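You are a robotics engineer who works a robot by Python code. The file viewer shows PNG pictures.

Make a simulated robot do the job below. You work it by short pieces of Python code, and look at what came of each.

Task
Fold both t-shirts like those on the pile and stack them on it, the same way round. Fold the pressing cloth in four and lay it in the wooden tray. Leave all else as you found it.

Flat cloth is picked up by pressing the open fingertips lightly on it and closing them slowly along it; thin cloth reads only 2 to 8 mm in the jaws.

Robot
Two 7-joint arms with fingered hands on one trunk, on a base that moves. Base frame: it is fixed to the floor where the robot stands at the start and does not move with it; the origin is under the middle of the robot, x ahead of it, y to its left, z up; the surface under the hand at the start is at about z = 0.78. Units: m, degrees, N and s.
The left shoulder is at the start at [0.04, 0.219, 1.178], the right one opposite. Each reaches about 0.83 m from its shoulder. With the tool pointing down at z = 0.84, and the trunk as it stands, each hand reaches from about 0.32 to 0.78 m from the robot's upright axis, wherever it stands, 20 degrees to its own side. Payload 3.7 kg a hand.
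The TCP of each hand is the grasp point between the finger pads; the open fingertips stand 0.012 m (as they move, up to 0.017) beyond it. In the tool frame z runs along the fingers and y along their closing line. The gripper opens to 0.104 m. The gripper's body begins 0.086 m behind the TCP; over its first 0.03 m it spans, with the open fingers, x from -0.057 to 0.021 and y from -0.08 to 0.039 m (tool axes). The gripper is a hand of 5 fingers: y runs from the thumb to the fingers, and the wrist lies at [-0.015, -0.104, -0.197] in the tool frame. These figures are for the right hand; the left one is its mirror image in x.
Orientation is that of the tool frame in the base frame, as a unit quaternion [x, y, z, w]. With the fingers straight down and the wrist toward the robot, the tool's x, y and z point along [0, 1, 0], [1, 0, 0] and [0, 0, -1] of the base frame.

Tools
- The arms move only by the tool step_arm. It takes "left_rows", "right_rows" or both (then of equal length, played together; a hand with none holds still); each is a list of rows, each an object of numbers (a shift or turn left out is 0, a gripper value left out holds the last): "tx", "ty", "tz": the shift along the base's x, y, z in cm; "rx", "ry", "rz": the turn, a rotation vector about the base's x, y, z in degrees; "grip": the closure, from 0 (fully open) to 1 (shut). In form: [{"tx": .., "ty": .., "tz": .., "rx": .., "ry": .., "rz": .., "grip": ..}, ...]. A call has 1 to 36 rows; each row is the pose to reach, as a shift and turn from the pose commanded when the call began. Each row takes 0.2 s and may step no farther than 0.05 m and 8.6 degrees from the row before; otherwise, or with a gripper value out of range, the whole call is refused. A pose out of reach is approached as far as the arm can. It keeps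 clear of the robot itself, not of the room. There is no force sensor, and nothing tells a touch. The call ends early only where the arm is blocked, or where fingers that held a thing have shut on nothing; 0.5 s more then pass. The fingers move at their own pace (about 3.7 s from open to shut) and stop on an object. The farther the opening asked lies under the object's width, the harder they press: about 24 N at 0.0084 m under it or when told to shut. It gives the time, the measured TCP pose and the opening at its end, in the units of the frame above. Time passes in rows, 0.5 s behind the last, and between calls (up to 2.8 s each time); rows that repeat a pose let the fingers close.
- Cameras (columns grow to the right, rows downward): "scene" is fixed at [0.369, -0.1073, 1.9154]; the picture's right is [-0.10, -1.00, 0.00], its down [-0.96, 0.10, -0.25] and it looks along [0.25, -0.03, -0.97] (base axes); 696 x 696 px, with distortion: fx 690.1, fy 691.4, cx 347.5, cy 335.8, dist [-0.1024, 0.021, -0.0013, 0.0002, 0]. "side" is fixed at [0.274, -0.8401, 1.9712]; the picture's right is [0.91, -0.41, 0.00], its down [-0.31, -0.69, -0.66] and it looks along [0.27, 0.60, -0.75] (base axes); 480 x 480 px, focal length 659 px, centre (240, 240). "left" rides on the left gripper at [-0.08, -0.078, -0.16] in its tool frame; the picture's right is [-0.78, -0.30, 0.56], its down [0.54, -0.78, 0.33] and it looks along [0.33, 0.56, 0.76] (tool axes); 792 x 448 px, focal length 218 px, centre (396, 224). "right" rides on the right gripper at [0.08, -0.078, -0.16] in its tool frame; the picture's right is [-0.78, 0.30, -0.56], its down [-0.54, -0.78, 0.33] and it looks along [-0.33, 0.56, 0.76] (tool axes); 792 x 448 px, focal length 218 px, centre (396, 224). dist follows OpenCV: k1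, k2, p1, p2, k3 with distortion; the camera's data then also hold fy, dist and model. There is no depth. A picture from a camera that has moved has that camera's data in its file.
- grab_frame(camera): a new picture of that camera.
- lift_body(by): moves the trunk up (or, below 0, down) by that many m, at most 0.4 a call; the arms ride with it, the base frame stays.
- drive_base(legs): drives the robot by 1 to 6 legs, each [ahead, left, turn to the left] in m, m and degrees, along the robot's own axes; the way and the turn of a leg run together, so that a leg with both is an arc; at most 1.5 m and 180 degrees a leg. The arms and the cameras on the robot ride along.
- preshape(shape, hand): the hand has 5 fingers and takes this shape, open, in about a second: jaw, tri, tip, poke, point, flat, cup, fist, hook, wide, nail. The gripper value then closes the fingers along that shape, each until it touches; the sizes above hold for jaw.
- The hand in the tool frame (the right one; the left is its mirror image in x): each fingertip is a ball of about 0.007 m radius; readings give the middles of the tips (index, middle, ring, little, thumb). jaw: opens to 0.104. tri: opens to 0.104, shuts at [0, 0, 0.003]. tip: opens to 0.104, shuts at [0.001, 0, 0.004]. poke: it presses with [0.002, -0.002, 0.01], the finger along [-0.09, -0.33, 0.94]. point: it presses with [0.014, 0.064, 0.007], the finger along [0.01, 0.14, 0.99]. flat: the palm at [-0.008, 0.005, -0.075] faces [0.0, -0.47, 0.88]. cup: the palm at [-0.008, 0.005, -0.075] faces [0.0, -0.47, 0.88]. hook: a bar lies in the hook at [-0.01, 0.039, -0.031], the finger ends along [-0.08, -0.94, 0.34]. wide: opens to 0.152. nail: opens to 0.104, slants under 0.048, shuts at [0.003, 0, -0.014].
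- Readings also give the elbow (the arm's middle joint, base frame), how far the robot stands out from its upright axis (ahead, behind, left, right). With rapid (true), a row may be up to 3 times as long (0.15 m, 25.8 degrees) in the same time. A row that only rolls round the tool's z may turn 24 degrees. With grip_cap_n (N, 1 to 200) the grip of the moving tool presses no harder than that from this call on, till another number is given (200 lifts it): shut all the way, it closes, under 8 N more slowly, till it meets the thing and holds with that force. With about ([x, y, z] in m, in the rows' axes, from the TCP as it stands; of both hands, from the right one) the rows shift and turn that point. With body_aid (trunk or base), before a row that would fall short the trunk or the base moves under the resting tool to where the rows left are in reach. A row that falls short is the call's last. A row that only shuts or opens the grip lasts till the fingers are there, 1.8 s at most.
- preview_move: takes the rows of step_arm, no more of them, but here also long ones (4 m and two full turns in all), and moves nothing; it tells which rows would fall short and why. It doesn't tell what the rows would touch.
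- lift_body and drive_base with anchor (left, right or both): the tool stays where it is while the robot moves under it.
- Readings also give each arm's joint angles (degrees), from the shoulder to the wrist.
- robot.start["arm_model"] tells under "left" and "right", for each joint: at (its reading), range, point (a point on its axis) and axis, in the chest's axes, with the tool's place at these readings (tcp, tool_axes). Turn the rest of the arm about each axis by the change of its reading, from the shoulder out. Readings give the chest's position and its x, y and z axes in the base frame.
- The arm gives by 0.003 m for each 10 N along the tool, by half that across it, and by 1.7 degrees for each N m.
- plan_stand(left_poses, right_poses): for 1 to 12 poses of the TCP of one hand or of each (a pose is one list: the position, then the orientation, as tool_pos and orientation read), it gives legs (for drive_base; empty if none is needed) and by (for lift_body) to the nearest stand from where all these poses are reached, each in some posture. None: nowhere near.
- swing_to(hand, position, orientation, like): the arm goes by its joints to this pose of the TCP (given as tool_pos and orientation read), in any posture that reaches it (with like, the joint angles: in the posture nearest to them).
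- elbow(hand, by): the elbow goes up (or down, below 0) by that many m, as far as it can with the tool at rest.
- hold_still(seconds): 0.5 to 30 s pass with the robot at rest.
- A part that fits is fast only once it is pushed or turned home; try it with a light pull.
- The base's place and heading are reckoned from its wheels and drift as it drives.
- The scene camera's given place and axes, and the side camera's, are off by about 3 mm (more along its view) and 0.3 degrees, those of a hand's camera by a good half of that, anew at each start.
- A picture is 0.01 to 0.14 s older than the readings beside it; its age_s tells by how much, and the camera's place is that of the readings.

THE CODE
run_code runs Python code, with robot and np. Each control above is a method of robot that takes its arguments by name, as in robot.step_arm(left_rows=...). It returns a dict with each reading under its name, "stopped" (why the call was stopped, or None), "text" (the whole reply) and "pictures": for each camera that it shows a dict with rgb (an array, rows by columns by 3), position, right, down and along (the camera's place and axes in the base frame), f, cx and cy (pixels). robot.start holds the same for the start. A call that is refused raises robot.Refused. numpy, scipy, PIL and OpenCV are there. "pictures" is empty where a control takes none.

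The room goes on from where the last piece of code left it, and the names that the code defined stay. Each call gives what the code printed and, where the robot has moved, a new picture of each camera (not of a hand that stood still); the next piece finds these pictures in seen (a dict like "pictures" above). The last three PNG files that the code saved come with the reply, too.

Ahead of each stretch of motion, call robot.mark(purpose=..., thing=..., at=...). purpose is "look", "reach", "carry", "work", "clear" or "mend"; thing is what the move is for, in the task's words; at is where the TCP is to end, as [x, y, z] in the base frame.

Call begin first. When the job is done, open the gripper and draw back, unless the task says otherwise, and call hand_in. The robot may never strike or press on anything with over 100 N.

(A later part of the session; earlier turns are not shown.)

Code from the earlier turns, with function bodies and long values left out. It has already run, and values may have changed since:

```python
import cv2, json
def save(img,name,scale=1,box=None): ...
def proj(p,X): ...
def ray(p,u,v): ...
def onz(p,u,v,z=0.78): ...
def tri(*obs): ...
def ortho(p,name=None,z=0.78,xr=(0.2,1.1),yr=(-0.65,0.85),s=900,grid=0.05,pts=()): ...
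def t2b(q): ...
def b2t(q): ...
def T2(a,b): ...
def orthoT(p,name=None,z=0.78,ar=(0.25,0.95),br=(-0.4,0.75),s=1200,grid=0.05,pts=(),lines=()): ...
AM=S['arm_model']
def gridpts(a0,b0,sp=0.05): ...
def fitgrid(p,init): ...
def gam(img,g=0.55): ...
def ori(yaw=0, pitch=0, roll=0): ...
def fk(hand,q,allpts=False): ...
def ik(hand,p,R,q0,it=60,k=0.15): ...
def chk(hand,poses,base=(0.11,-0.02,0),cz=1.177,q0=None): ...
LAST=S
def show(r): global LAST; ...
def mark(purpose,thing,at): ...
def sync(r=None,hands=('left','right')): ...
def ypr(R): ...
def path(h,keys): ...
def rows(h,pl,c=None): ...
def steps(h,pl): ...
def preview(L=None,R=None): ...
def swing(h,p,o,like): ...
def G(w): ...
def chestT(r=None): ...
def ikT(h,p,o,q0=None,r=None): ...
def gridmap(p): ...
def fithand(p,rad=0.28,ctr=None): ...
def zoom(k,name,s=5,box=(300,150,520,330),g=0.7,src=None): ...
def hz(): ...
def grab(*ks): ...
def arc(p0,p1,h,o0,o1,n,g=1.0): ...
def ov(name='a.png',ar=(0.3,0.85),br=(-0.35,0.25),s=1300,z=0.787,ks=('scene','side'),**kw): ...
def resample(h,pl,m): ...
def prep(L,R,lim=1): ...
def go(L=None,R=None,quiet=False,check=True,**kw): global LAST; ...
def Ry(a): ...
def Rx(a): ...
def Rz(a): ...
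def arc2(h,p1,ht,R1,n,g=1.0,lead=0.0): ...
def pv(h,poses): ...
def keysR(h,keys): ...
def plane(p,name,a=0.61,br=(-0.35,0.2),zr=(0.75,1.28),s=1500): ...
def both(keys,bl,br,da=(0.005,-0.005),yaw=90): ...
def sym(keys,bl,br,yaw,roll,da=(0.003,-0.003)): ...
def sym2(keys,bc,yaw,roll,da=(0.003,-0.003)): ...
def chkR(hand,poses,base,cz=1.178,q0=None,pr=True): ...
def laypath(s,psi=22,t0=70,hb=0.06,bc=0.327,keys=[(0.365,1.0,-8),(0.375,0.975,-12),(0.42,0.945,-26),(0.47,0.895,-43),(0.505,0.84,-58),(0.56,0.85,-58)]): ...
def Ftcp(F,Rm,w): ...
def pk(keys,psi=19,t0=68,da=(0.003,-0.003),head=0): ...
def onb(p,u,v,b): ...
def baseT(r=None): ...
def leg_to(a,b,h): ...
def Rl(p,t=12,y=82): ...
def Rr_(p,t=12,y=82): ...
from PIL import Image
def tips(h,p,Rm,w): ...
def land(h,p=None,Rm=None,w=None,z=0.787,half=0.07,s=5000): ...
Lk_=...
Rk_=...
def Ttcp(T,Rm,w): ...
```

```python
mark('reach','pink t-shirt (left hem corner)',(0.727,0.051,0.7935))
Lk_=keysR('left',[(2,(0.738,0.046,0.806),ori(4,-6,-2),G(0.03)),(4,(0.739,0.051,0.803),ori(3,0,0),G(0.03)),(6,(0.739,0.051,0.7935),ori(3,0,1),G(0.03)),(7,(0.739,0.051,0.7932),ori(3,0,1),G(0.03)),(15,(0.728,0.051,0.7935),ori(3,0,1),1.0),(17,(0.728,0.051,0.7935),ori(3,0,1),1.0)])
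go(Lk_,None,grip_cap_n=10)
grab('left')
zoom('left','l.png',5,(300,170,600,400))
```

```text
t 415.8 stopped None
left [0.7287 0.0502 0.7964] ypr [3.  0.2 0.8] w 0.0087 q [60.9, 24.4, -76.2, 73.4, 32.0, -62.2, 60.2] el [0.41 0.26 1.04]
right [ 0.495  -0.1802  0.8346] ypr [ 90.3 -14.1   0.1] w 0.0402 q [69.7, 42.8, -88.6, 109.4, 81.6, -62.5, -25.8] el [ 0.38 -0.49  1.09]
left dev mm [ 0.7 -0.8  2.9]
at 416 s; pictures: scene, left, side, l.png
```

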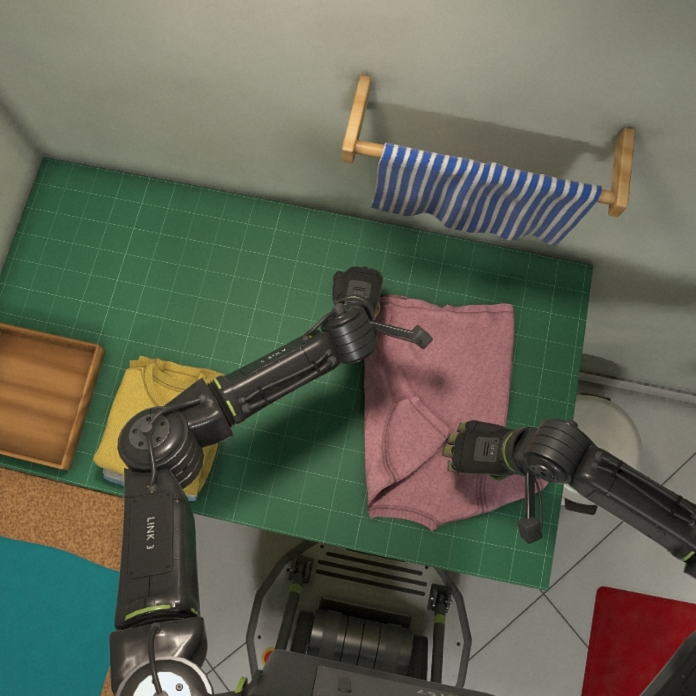

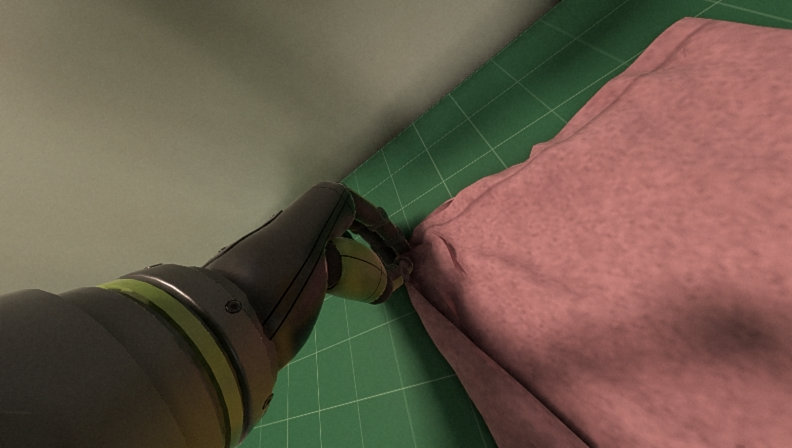

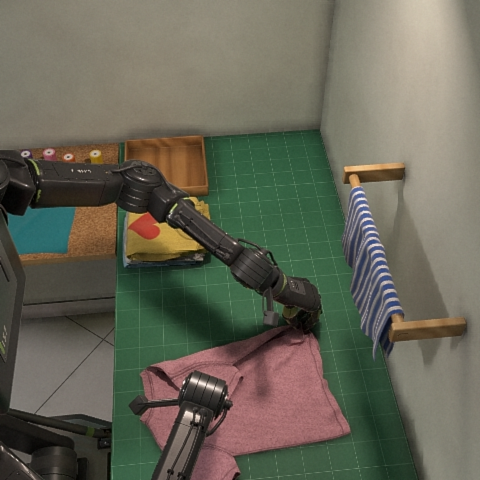

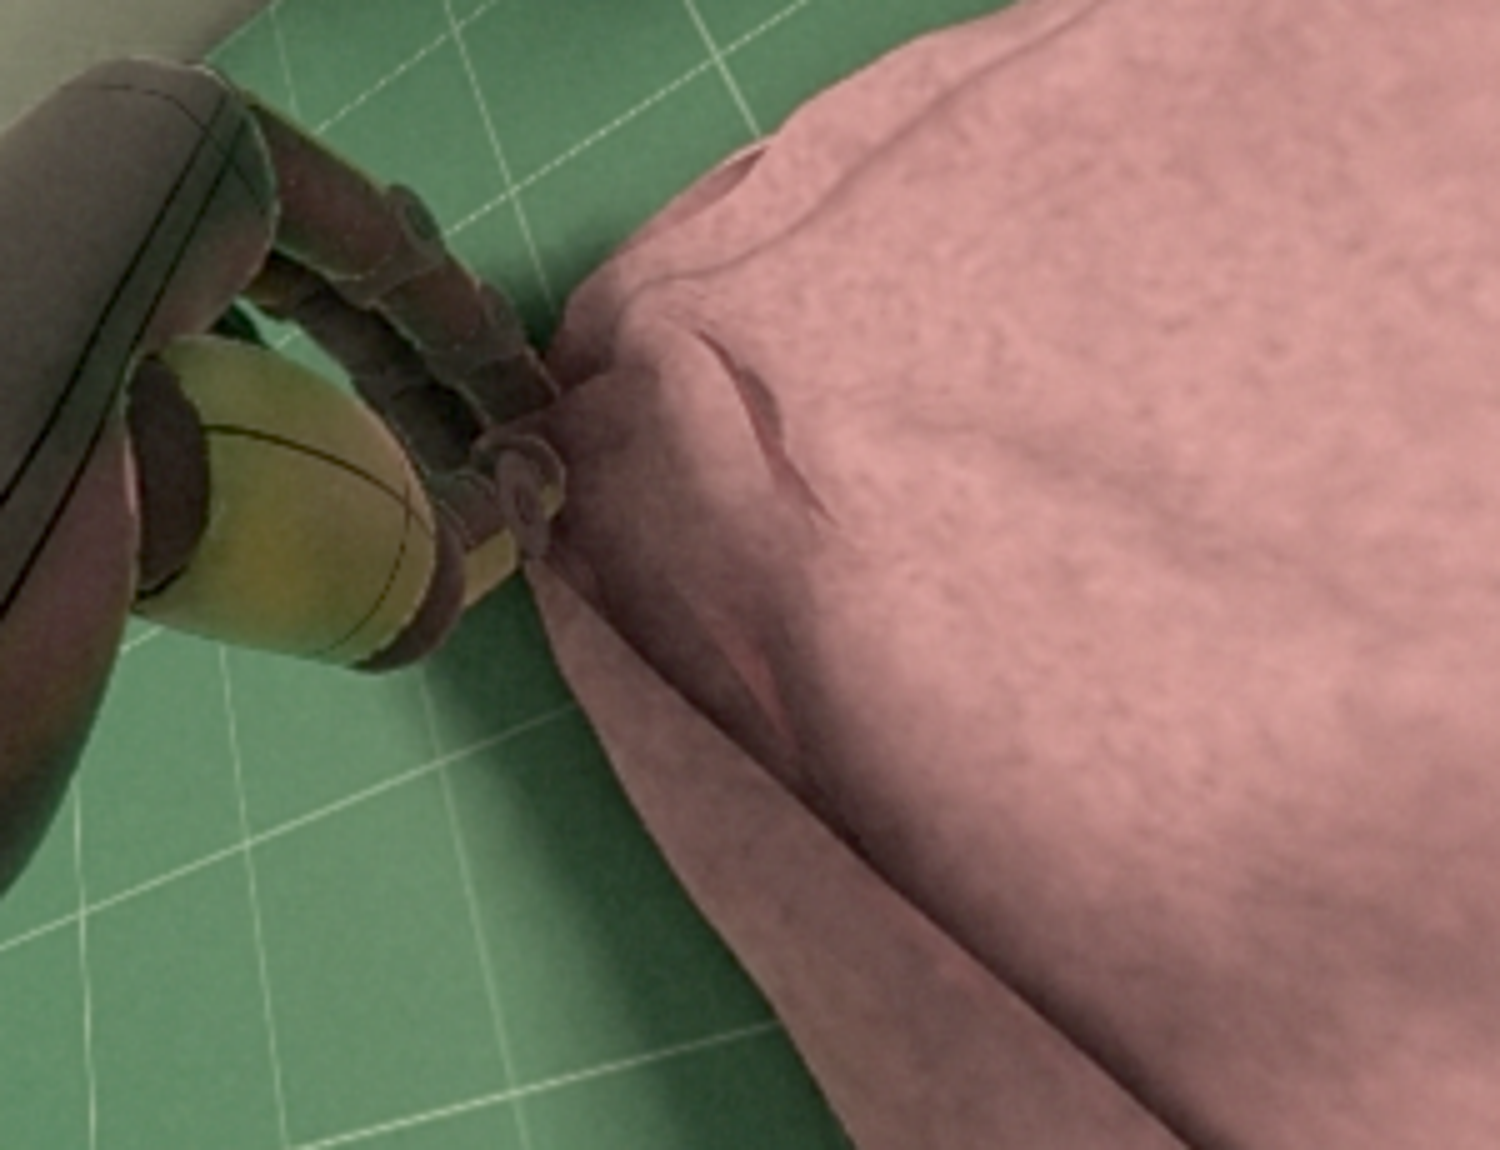

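```python
mark('work','pink t-shirt (fold left side)',(0.728,-0.022,0.808))
Lk_=keysR('left',[(4,(0.729,0.054,0.82),ori(2,0,6)),(8,(0.729,0.024,0.838),ori(0,0,20)),(11,(0.728,-0.008,0.826),ori(0,0,31)),(14,(0.728,-0.022,0.808),ori(0,0,36))])
go(Lk_,None,grip_cap_n=10)
grab()
zoom('left','l.png',4,(300,150,700,448))
ov('a.png',ar=(0.33,0.85),br=(-0.33,0.2),s=1500)
```

```text
t 419.1 stopped None
left [ 0.7276 -0.0226  0.8081] ypr [-0.2 -0.1 35.9] w 0.0085 q [67.5, -6.0, -90.7, 45.4, 22.1, -81.9, 51.8] el [0.44 0.09 1.06]
right [ 0.4953 -0.1807  0.8345] ypr [ 90.3 -14.1   0.1] w 0.0402 q [69.8, 42.8, -88.6, 109.5, 81.5, -62.5, -25.6] el [ 0.38 -0.49  1.09]
left dev mm [-0.4 -0.6  0.1]
at 419 s; pictures: scene, left, side, l.png, a.png
```

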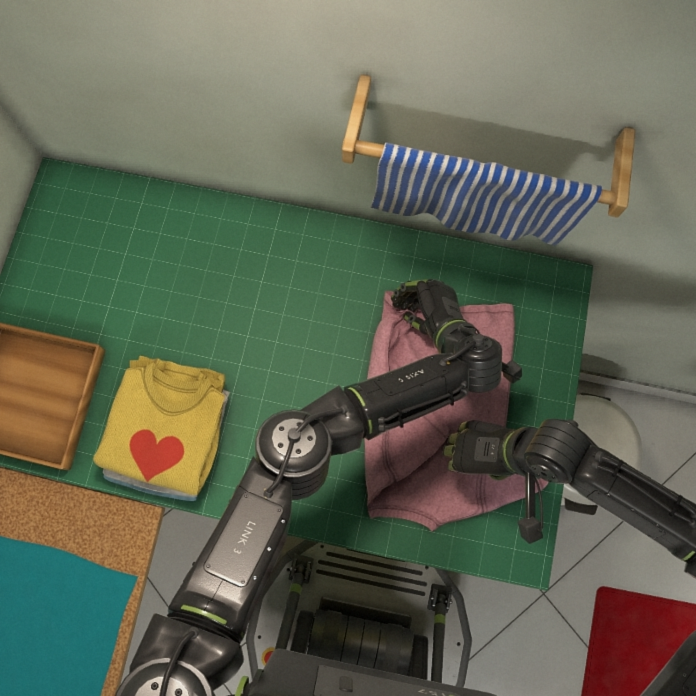

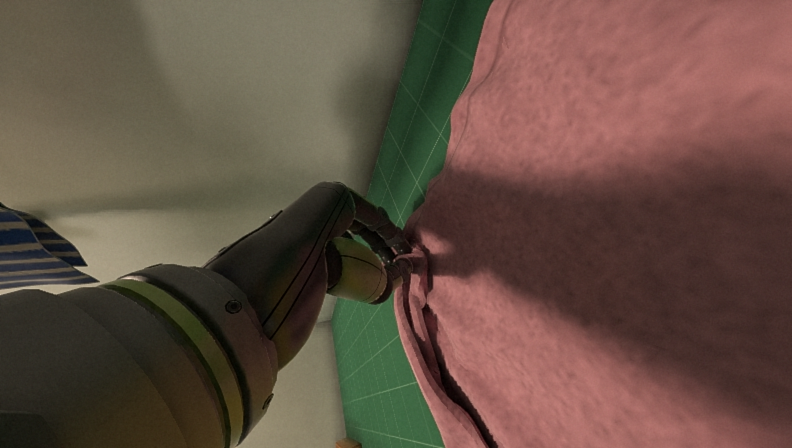

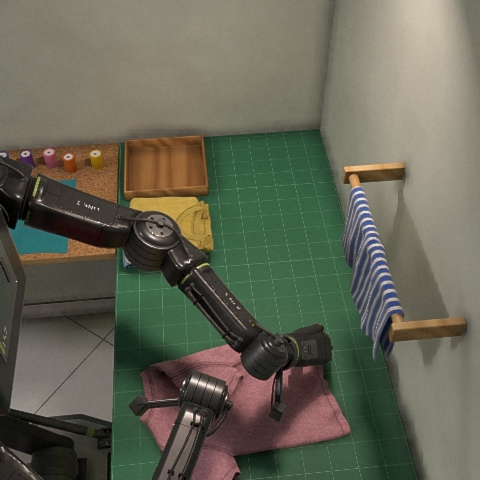

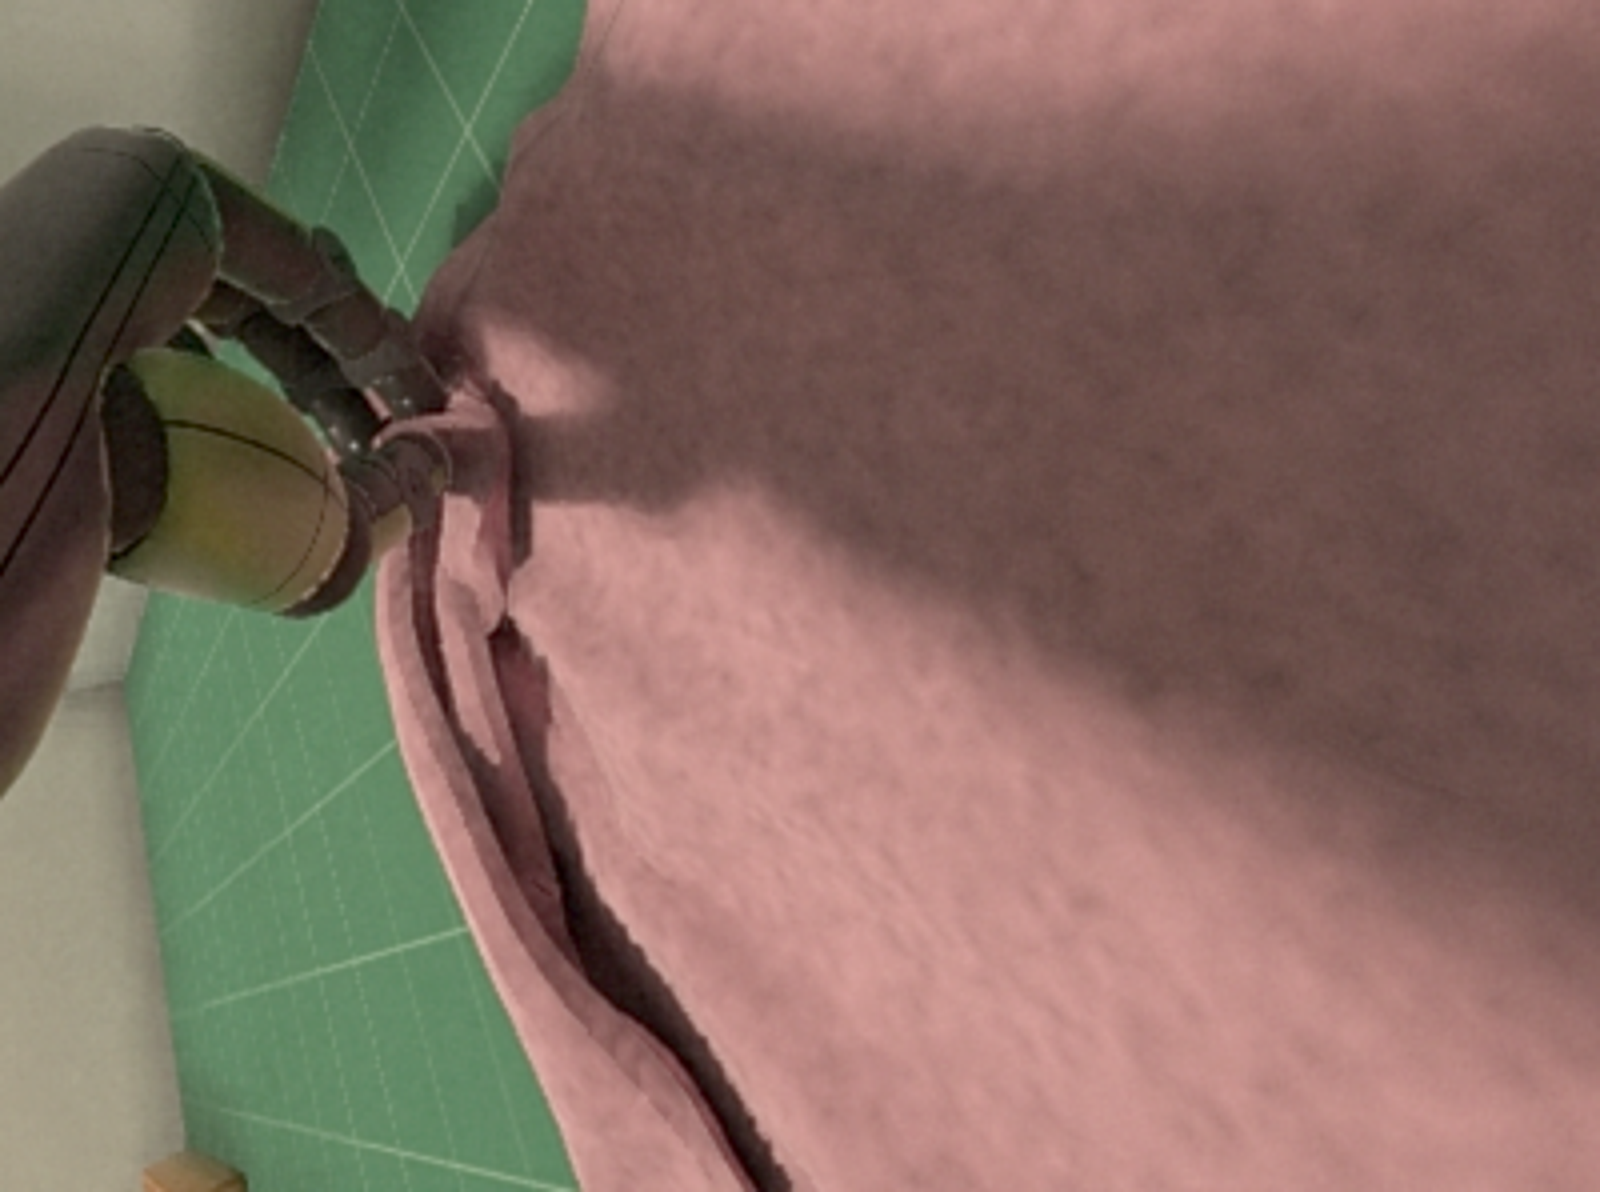

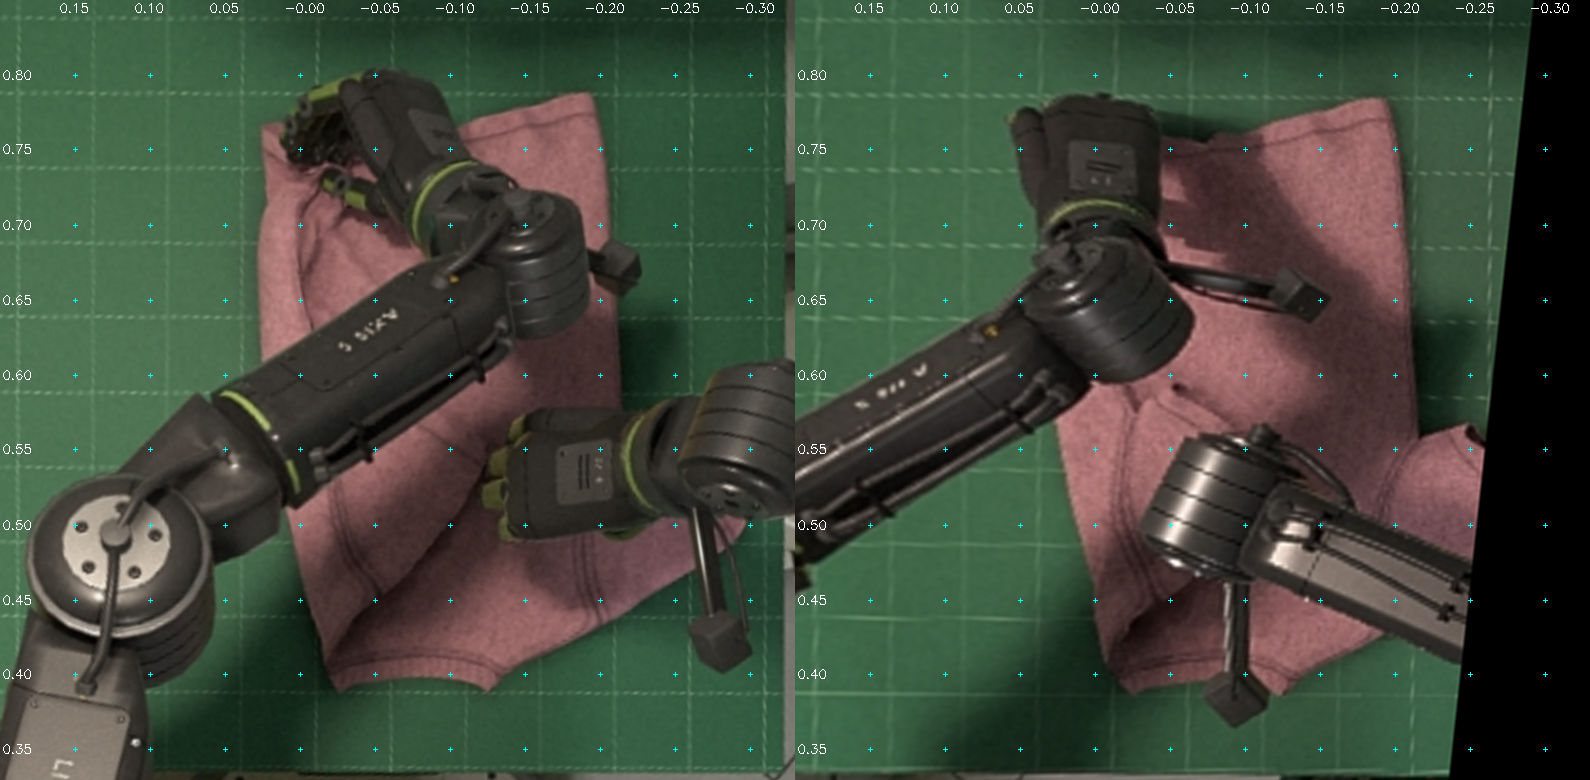

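```python
mark('clear','pink t-shirt',(0.72,-0.07,0.85))
Lk_=keysR('left',[(2,(0.728,-0.026,0.806),ori(0,0,36),1.0),(6,(0.736,-0.028,0.806),ori(0,0,32),G(0.026)),(11,(0.74,-0.062,0.806),ori(0,0,16),G(0.026)),(16,(0.72,-0.07,0.85),ori(-15,0,4),G(0.026))])
go(Lk_,None,grip_cap_n=10)
grab()
zoom('left','l.png',4,(250,150,650,448))
ov('a.png',ar=(0.33,0.85),br=(-0.33,0.2),s=1500)
```

```text
t 422.6 stopped None
left [ 0.7195 -0.0704  0.8497] ypr [-15.    0.    4.3] w 0.0255 q [67.2, 12.2, -77.8, 71.3, 37.1, -65.3, 47.3] el [0.44 0.19 1.06]
right [ 0.4952 -0.1807  0.8347] ypr [ 90.3 -14.1   0.1] w 0.0402 q [69.7, 42.8, -88.6, 109.5, 81.5, -62.4, -25.7] el [ 0.38 -0.49  1.09]
left dev mm [-0.5 -0.4 -0.3]
at 423 s; pictures: scene, left, side, l.png, a.png
```

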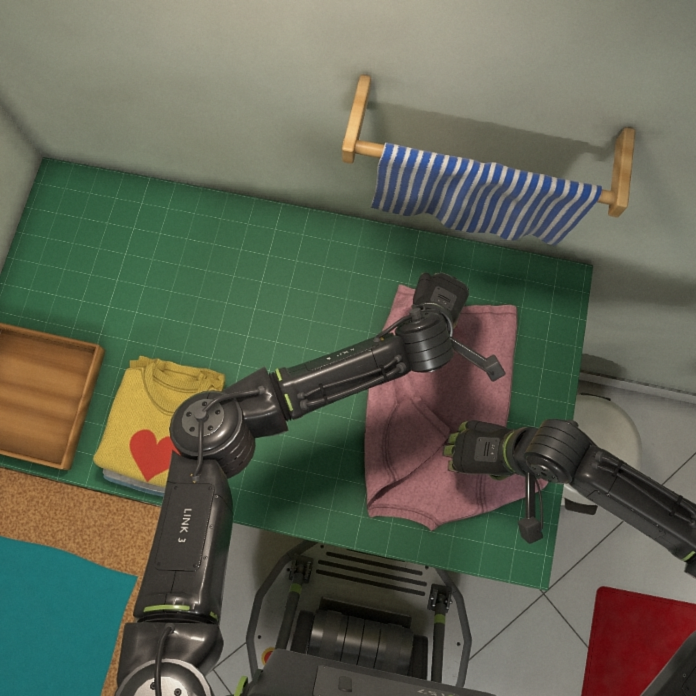

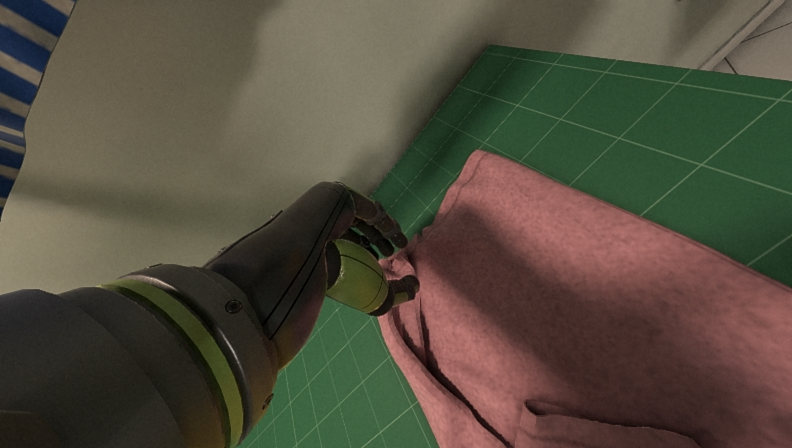

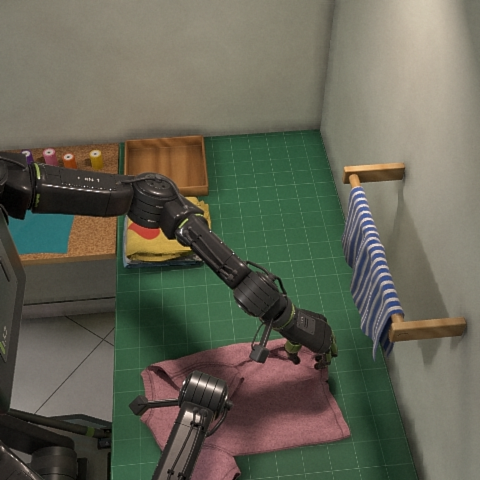

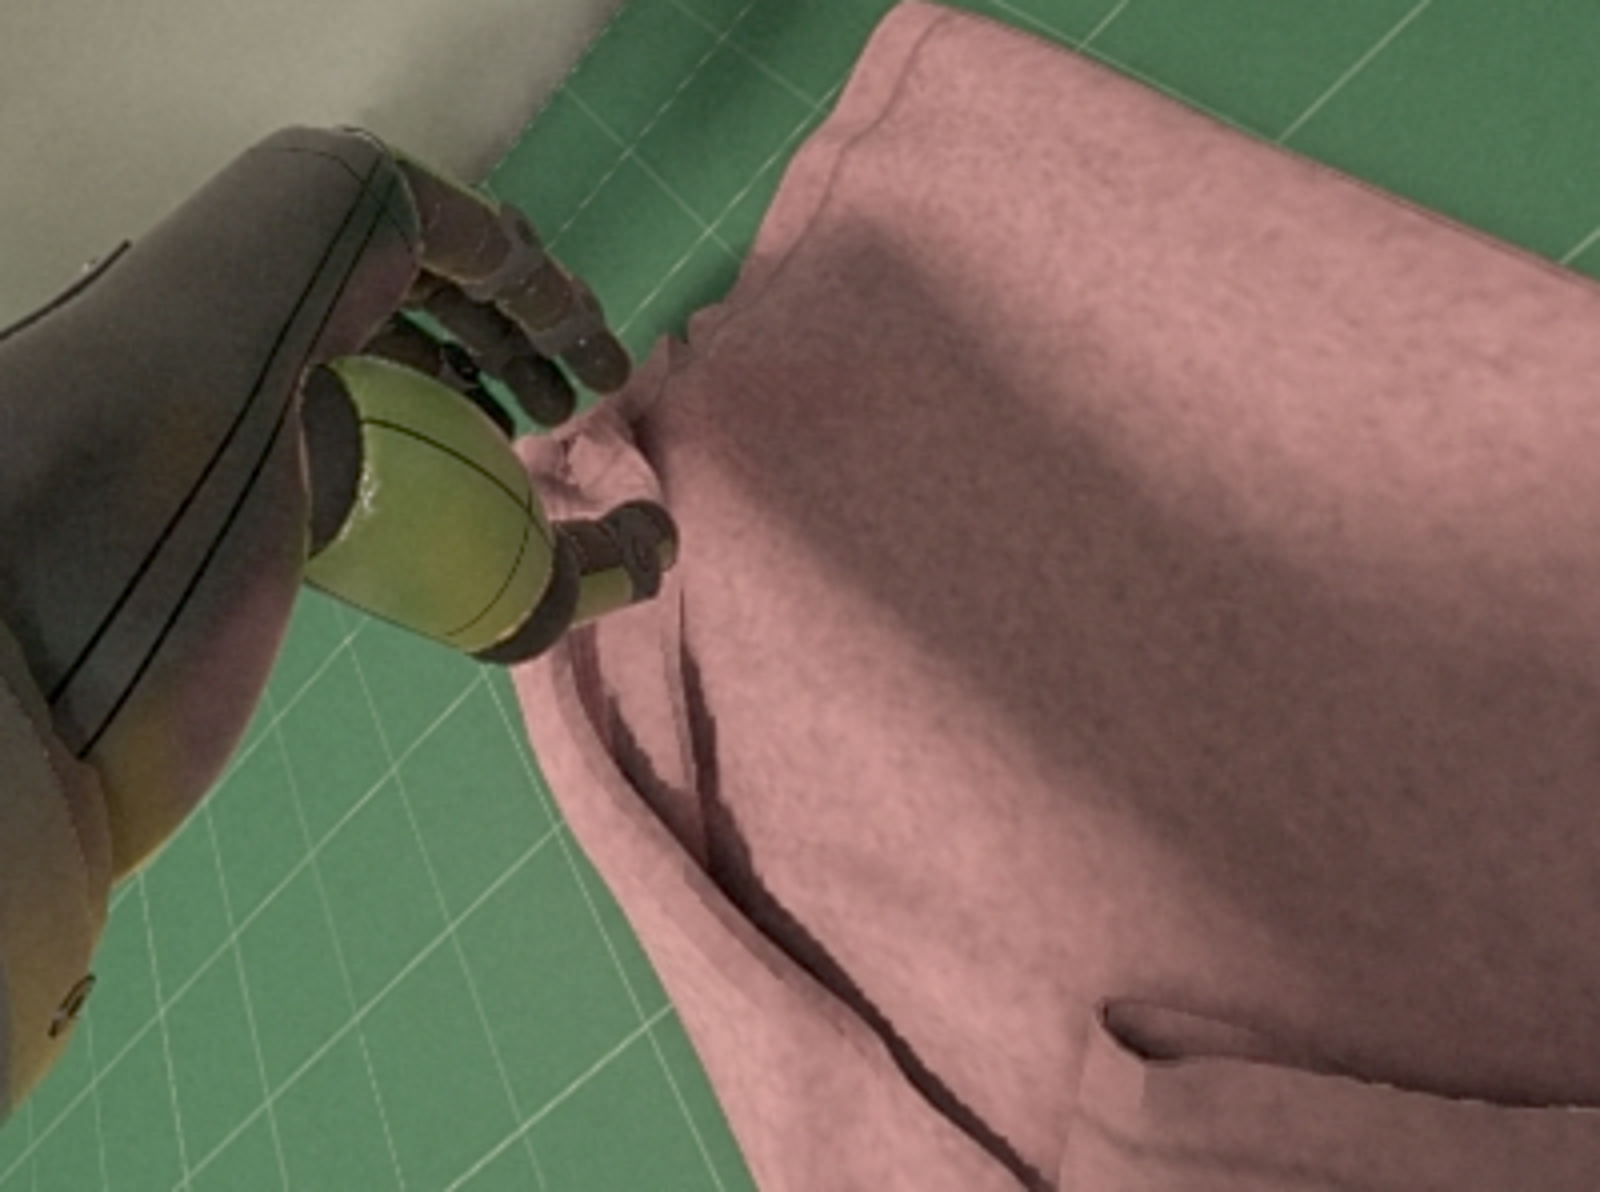

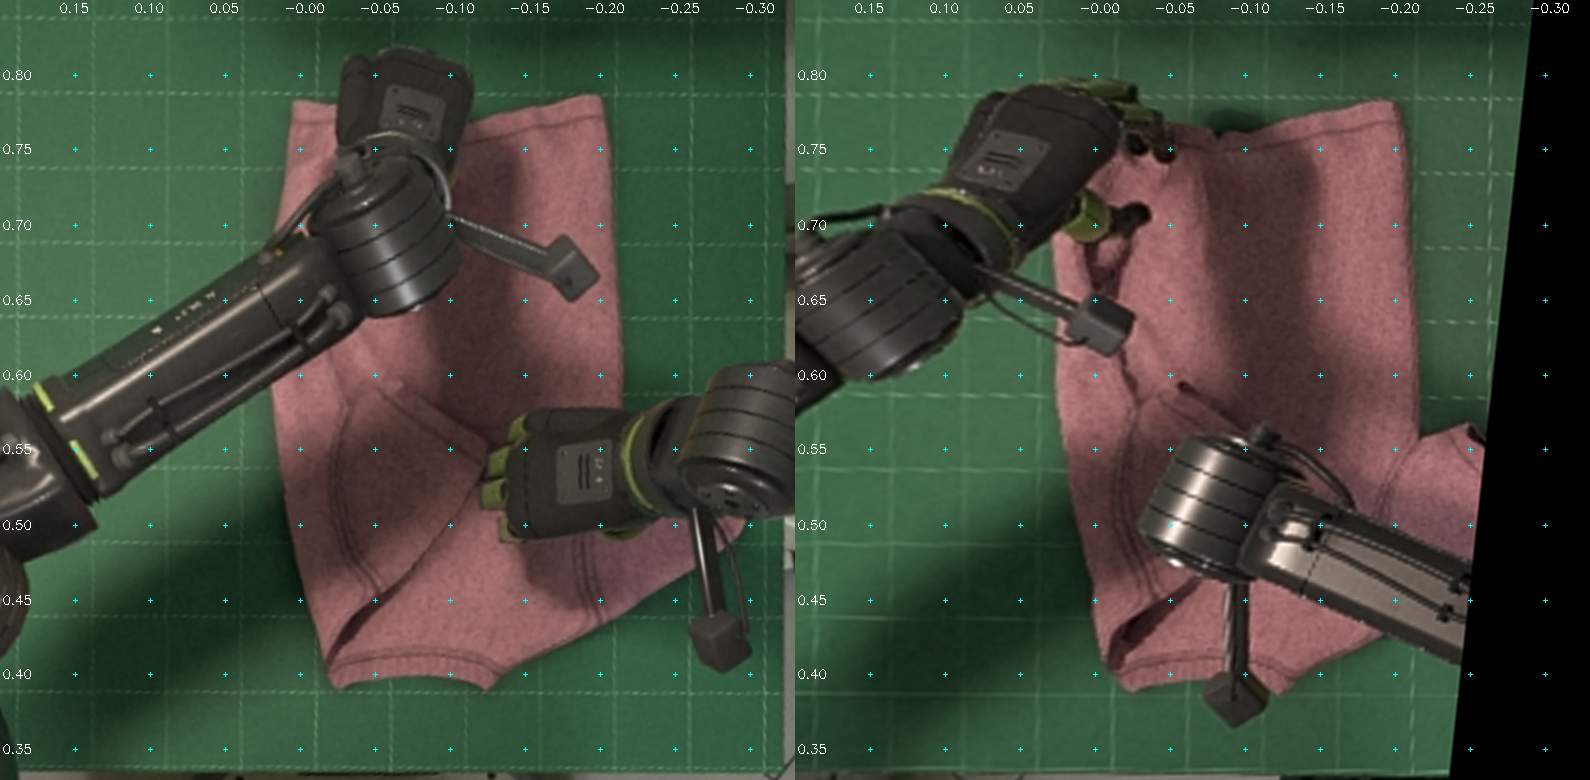

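```python
Rm=ori(47,40,0); w=0.03
p=Ttcp((0.423,-0.064,0.799),Rm,w); print(p)
mark('mend','pink t-shirt (left shoulder of the fold)',p)
Rk_=keysR('right',[(7,(0.445,-0.125,0.85),ori(68,14,0),G(0.034)),(14,p,Rm,G(w))])
go(None,Rk_)
grab()
zoom('right','r.png',5,(250,130,530,350))
ov('a.png',ar=(0.36,0.62),br=(-0.17,0.05),s=3500,grid=0.02)
```

```text
[ 0.433701   -0.05252458  0.81608225]
t 426.0 stopped None
left [ 0.7195 -0.0704  0.8496] ypr [-15.   -0.1   4.4] w 0.0255 q [67.3, 12.0, -77.7, 70.8, 37.3, -65.3, 47.1] el [0.44 0.19 1.06]
right [ 0.4337 -0.0534  0.8162] ypr [47.2 40.1 -0.2] w 0.0309 q [-4.6, 34.3, -50.6, 123.2, -16.6, -18.7, 34.4] el [ 0.14 -0.46  0.91]
right dev mm [-0.  -0.9  0.1]
at 426 s; pictures: scene, right, side, r.png, a.png
```

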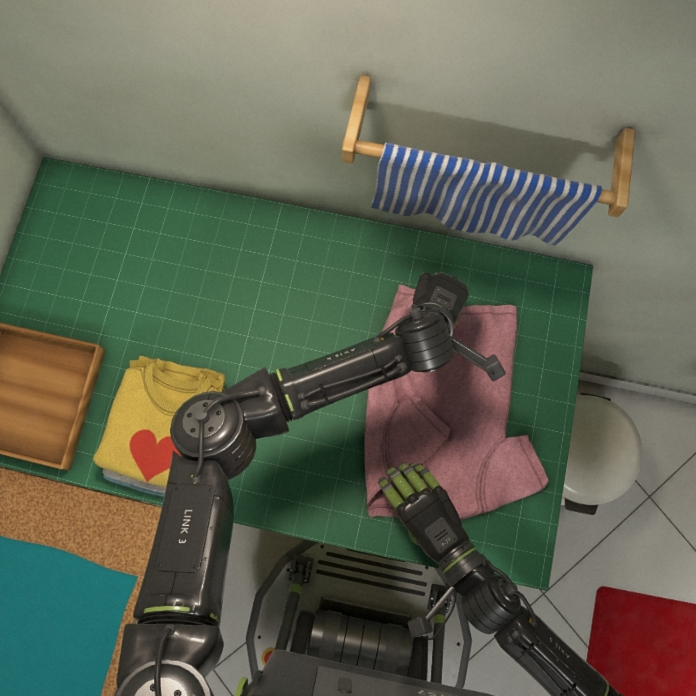

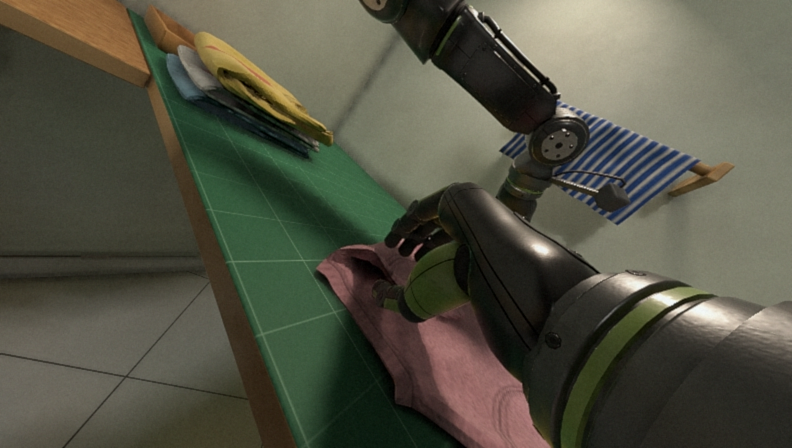

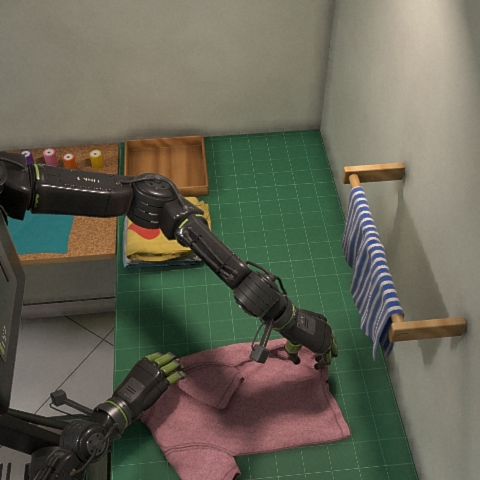

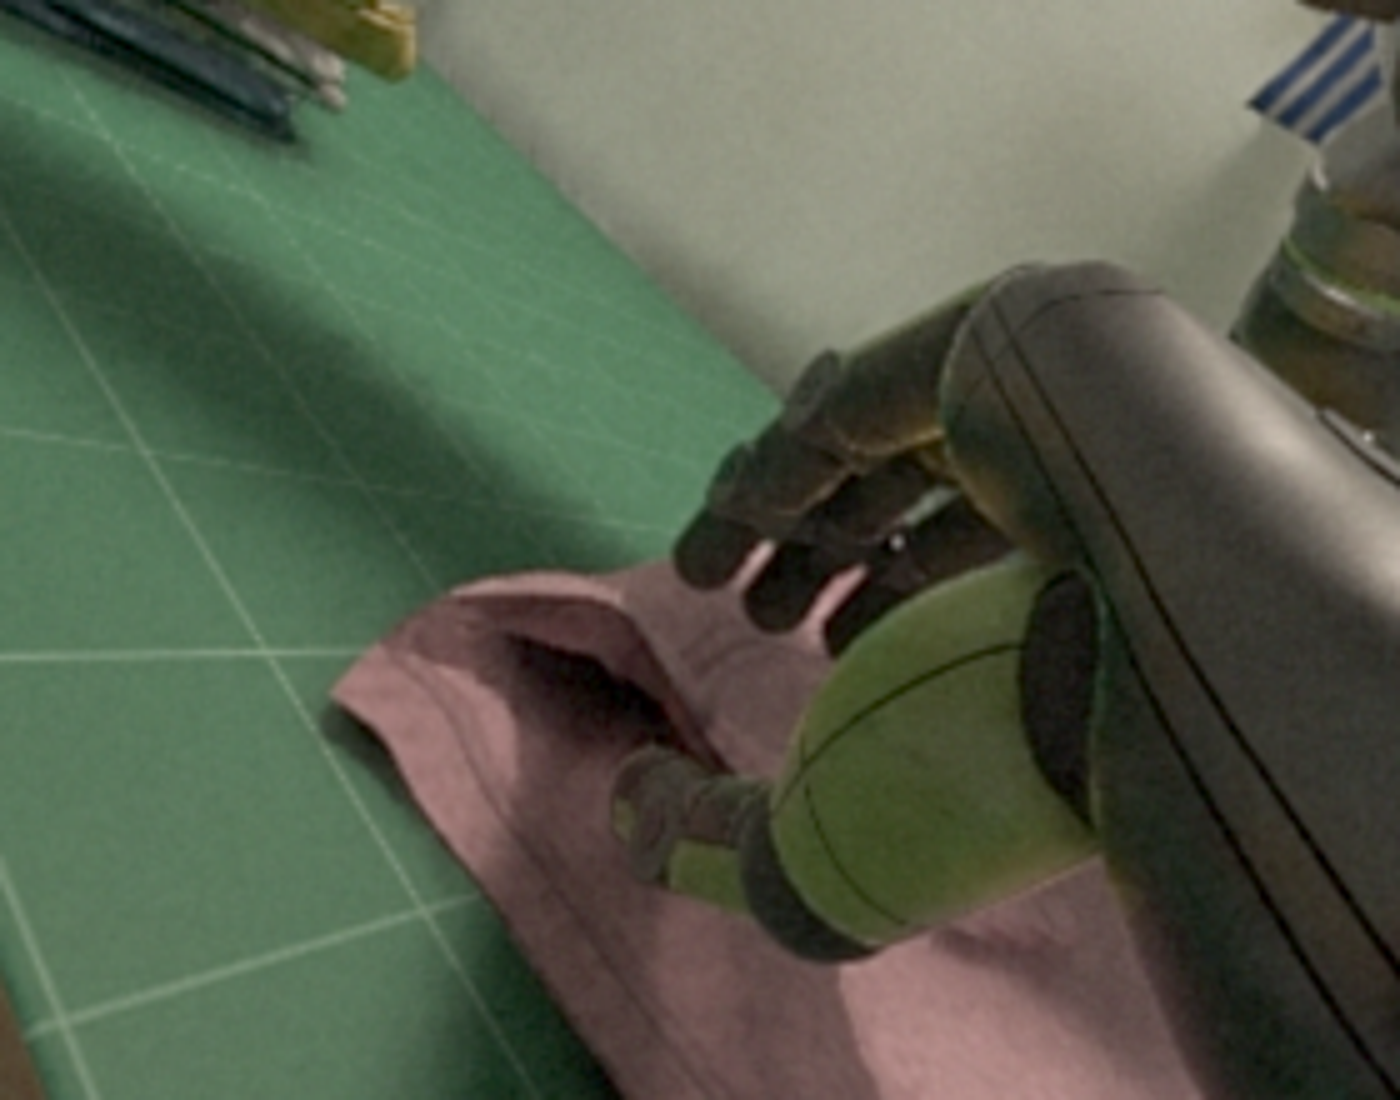

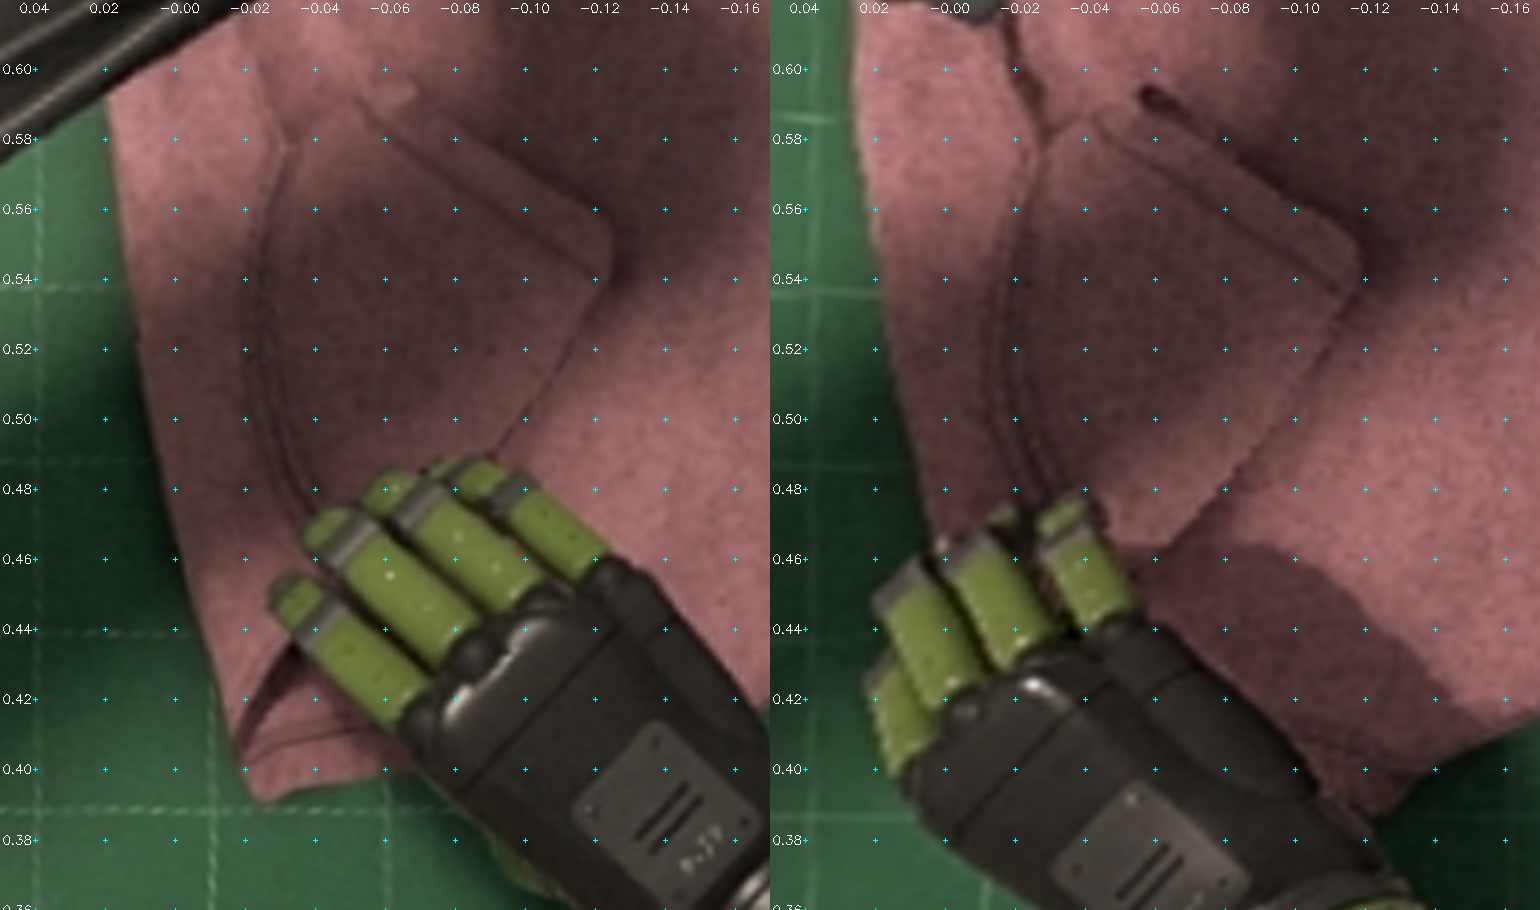

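```python
pr=seen['right']
n_=np.array([0.68,0.733,0]); q0=np.array([0.438,-0.047,0])
for uv in [(360,249),(374,251),(383,264),(391,280),(378,289)]:
    o,d=ray(pr,*uv); o=b2t(o); d=b2t(d)
    t=(q0-o)@n_/(d@n_); print(uv,(o+d*t).round(4))
im=gam(pr['rgb'],.7).copy(); im=cv2.resize(im[130:350,250:530],None,fx=5,fy=5,interpolation=cv2.INTER_CUBIC)
for X,c in [((0.423,-0.064,0.799),(255,0,0)),((0.437,-0.045,0.796),(255,255,0)),((0.447,-0.033,0.796),(0,255,255)),((0.447,-0.033,0.787),(0,0,255))]:
    u,v=proj(pr,t2b(np.array(X))); cv2.circle(im,(int((u+.5-250)*5),int((v+.5-130)*5)),6,c,2)
Image.fromarray(im).save('r.png')
print(LAST['right_fingertips'] if 'right_fingertips' in LAST else [k for k in LAST])
```

```text
(360, 249) [ 0.4178 -0.0282  0.8108]
(374, 251) [ 0.426  -0.0358  0.8161]
(383, 264) [ 0.4368 -0.0459  0.8098]
(391, 280) [ 0.4493 -0.0575  0.7999]
(378, 289) [ 0.4463 -0.0547  0.7849]
[[0.0057, 0.0218, 0.004], [-0.0117, 0.0211, 0.0041], [-0.0265, 0.0232, 0.0008], [-0.0431, 0.0252, -0.0121], [-0.0002, -0.0231, 0.0029]]
at 426 s; pictures: r.png
```

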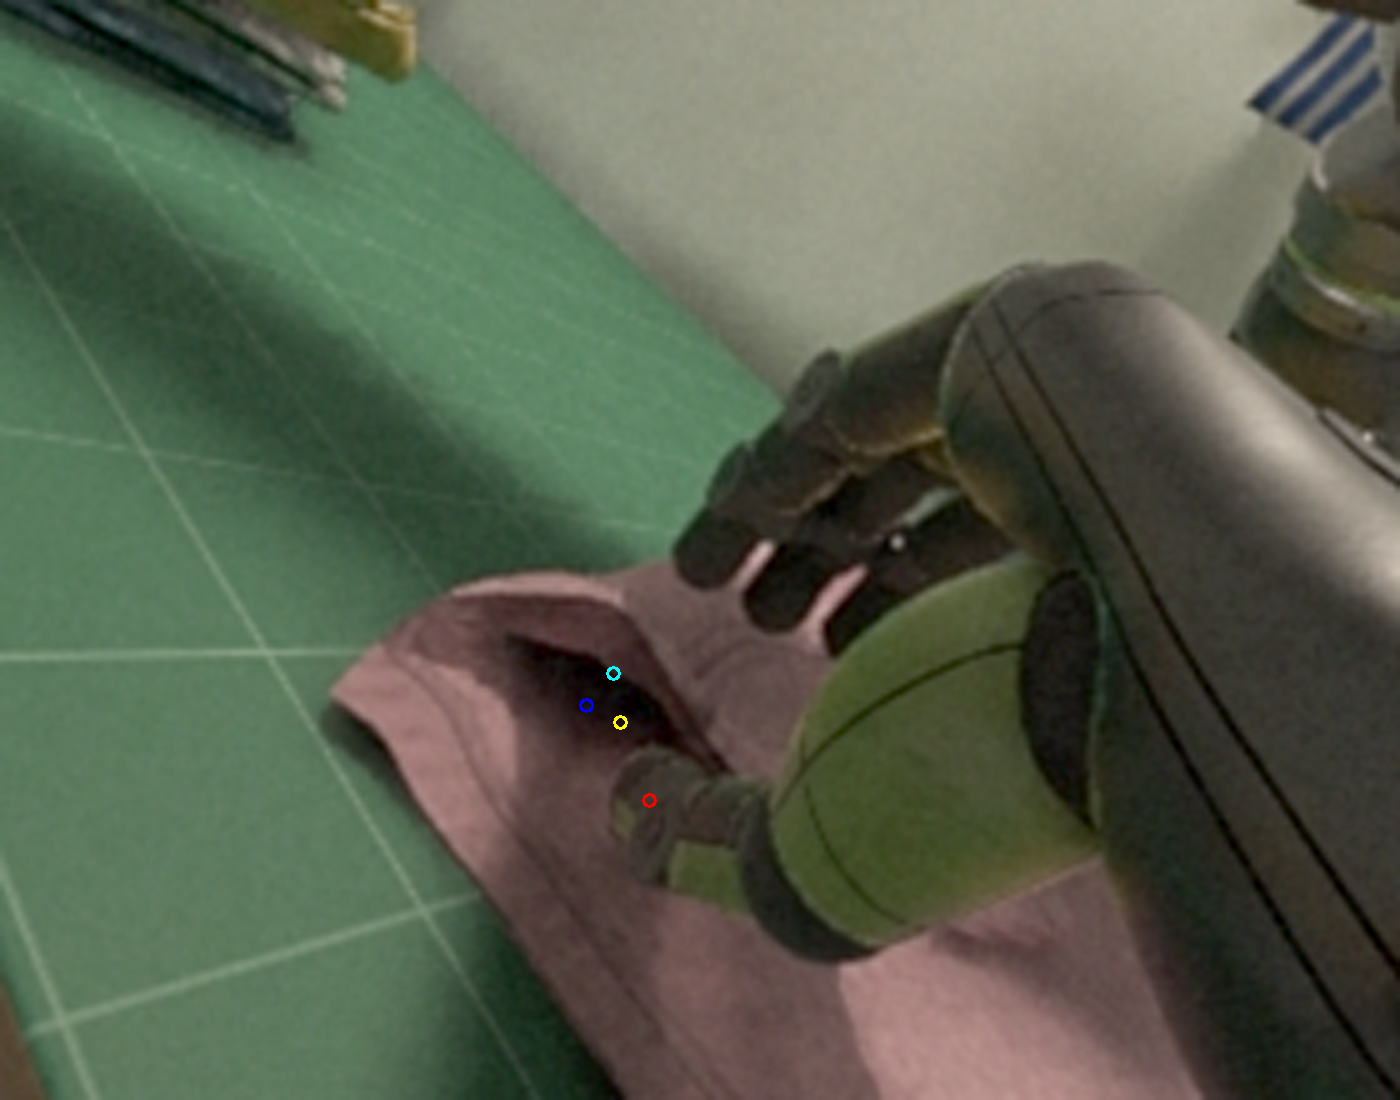

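```python
Rm=ori(47,40,0); T=(0.448,-0.034,0.7965)
mark('mend','pink t-shirt (left shoulder of the fold)',Ttcp(T,Rm,0.004))
Rk_=keysR('right',[(2,Ttcp((0.431,-0.054,0.7962),Rm,0.03),Rm,G(0.03)),(5,Ttcp(T,Rm,0.03),Rm,G(0.03)),(6,Ttcp(T,Rm,0.029),Rm,G(0.026)),(12,Ttcp(T,Rm,0.004),Rm,1.0),(14,Ttcp(T,Rm,0.004),Rm,1.0)])
go(None,Rk_,grip_cap_n=10)
grab()
zoom('right','r.png',5,(250,130,530,350))
```

```text
t 430.8 stopped None
left [ 0.7195 -0.0701  0.8496] ypr [-15.   -0.1   4.4] w 0.0255 q [67.3, 12.0, -77.7, 70.9, 37.3, -65.3, 47.1] el [0.44 0.19 1.06]
right [ 0.4526 -0.0301  0.8056] ypr [47.  40.  -0.1] w 0.0 q [-0.6, 29.5, -52.6, 117.9, -15.7, -19.1, 33.3] el [ 0.16 -0.43  0.89]
right dev mm [ 0.7 -0.3  0.4]
at 431 s; pictures: scene, right, side, r.png
```

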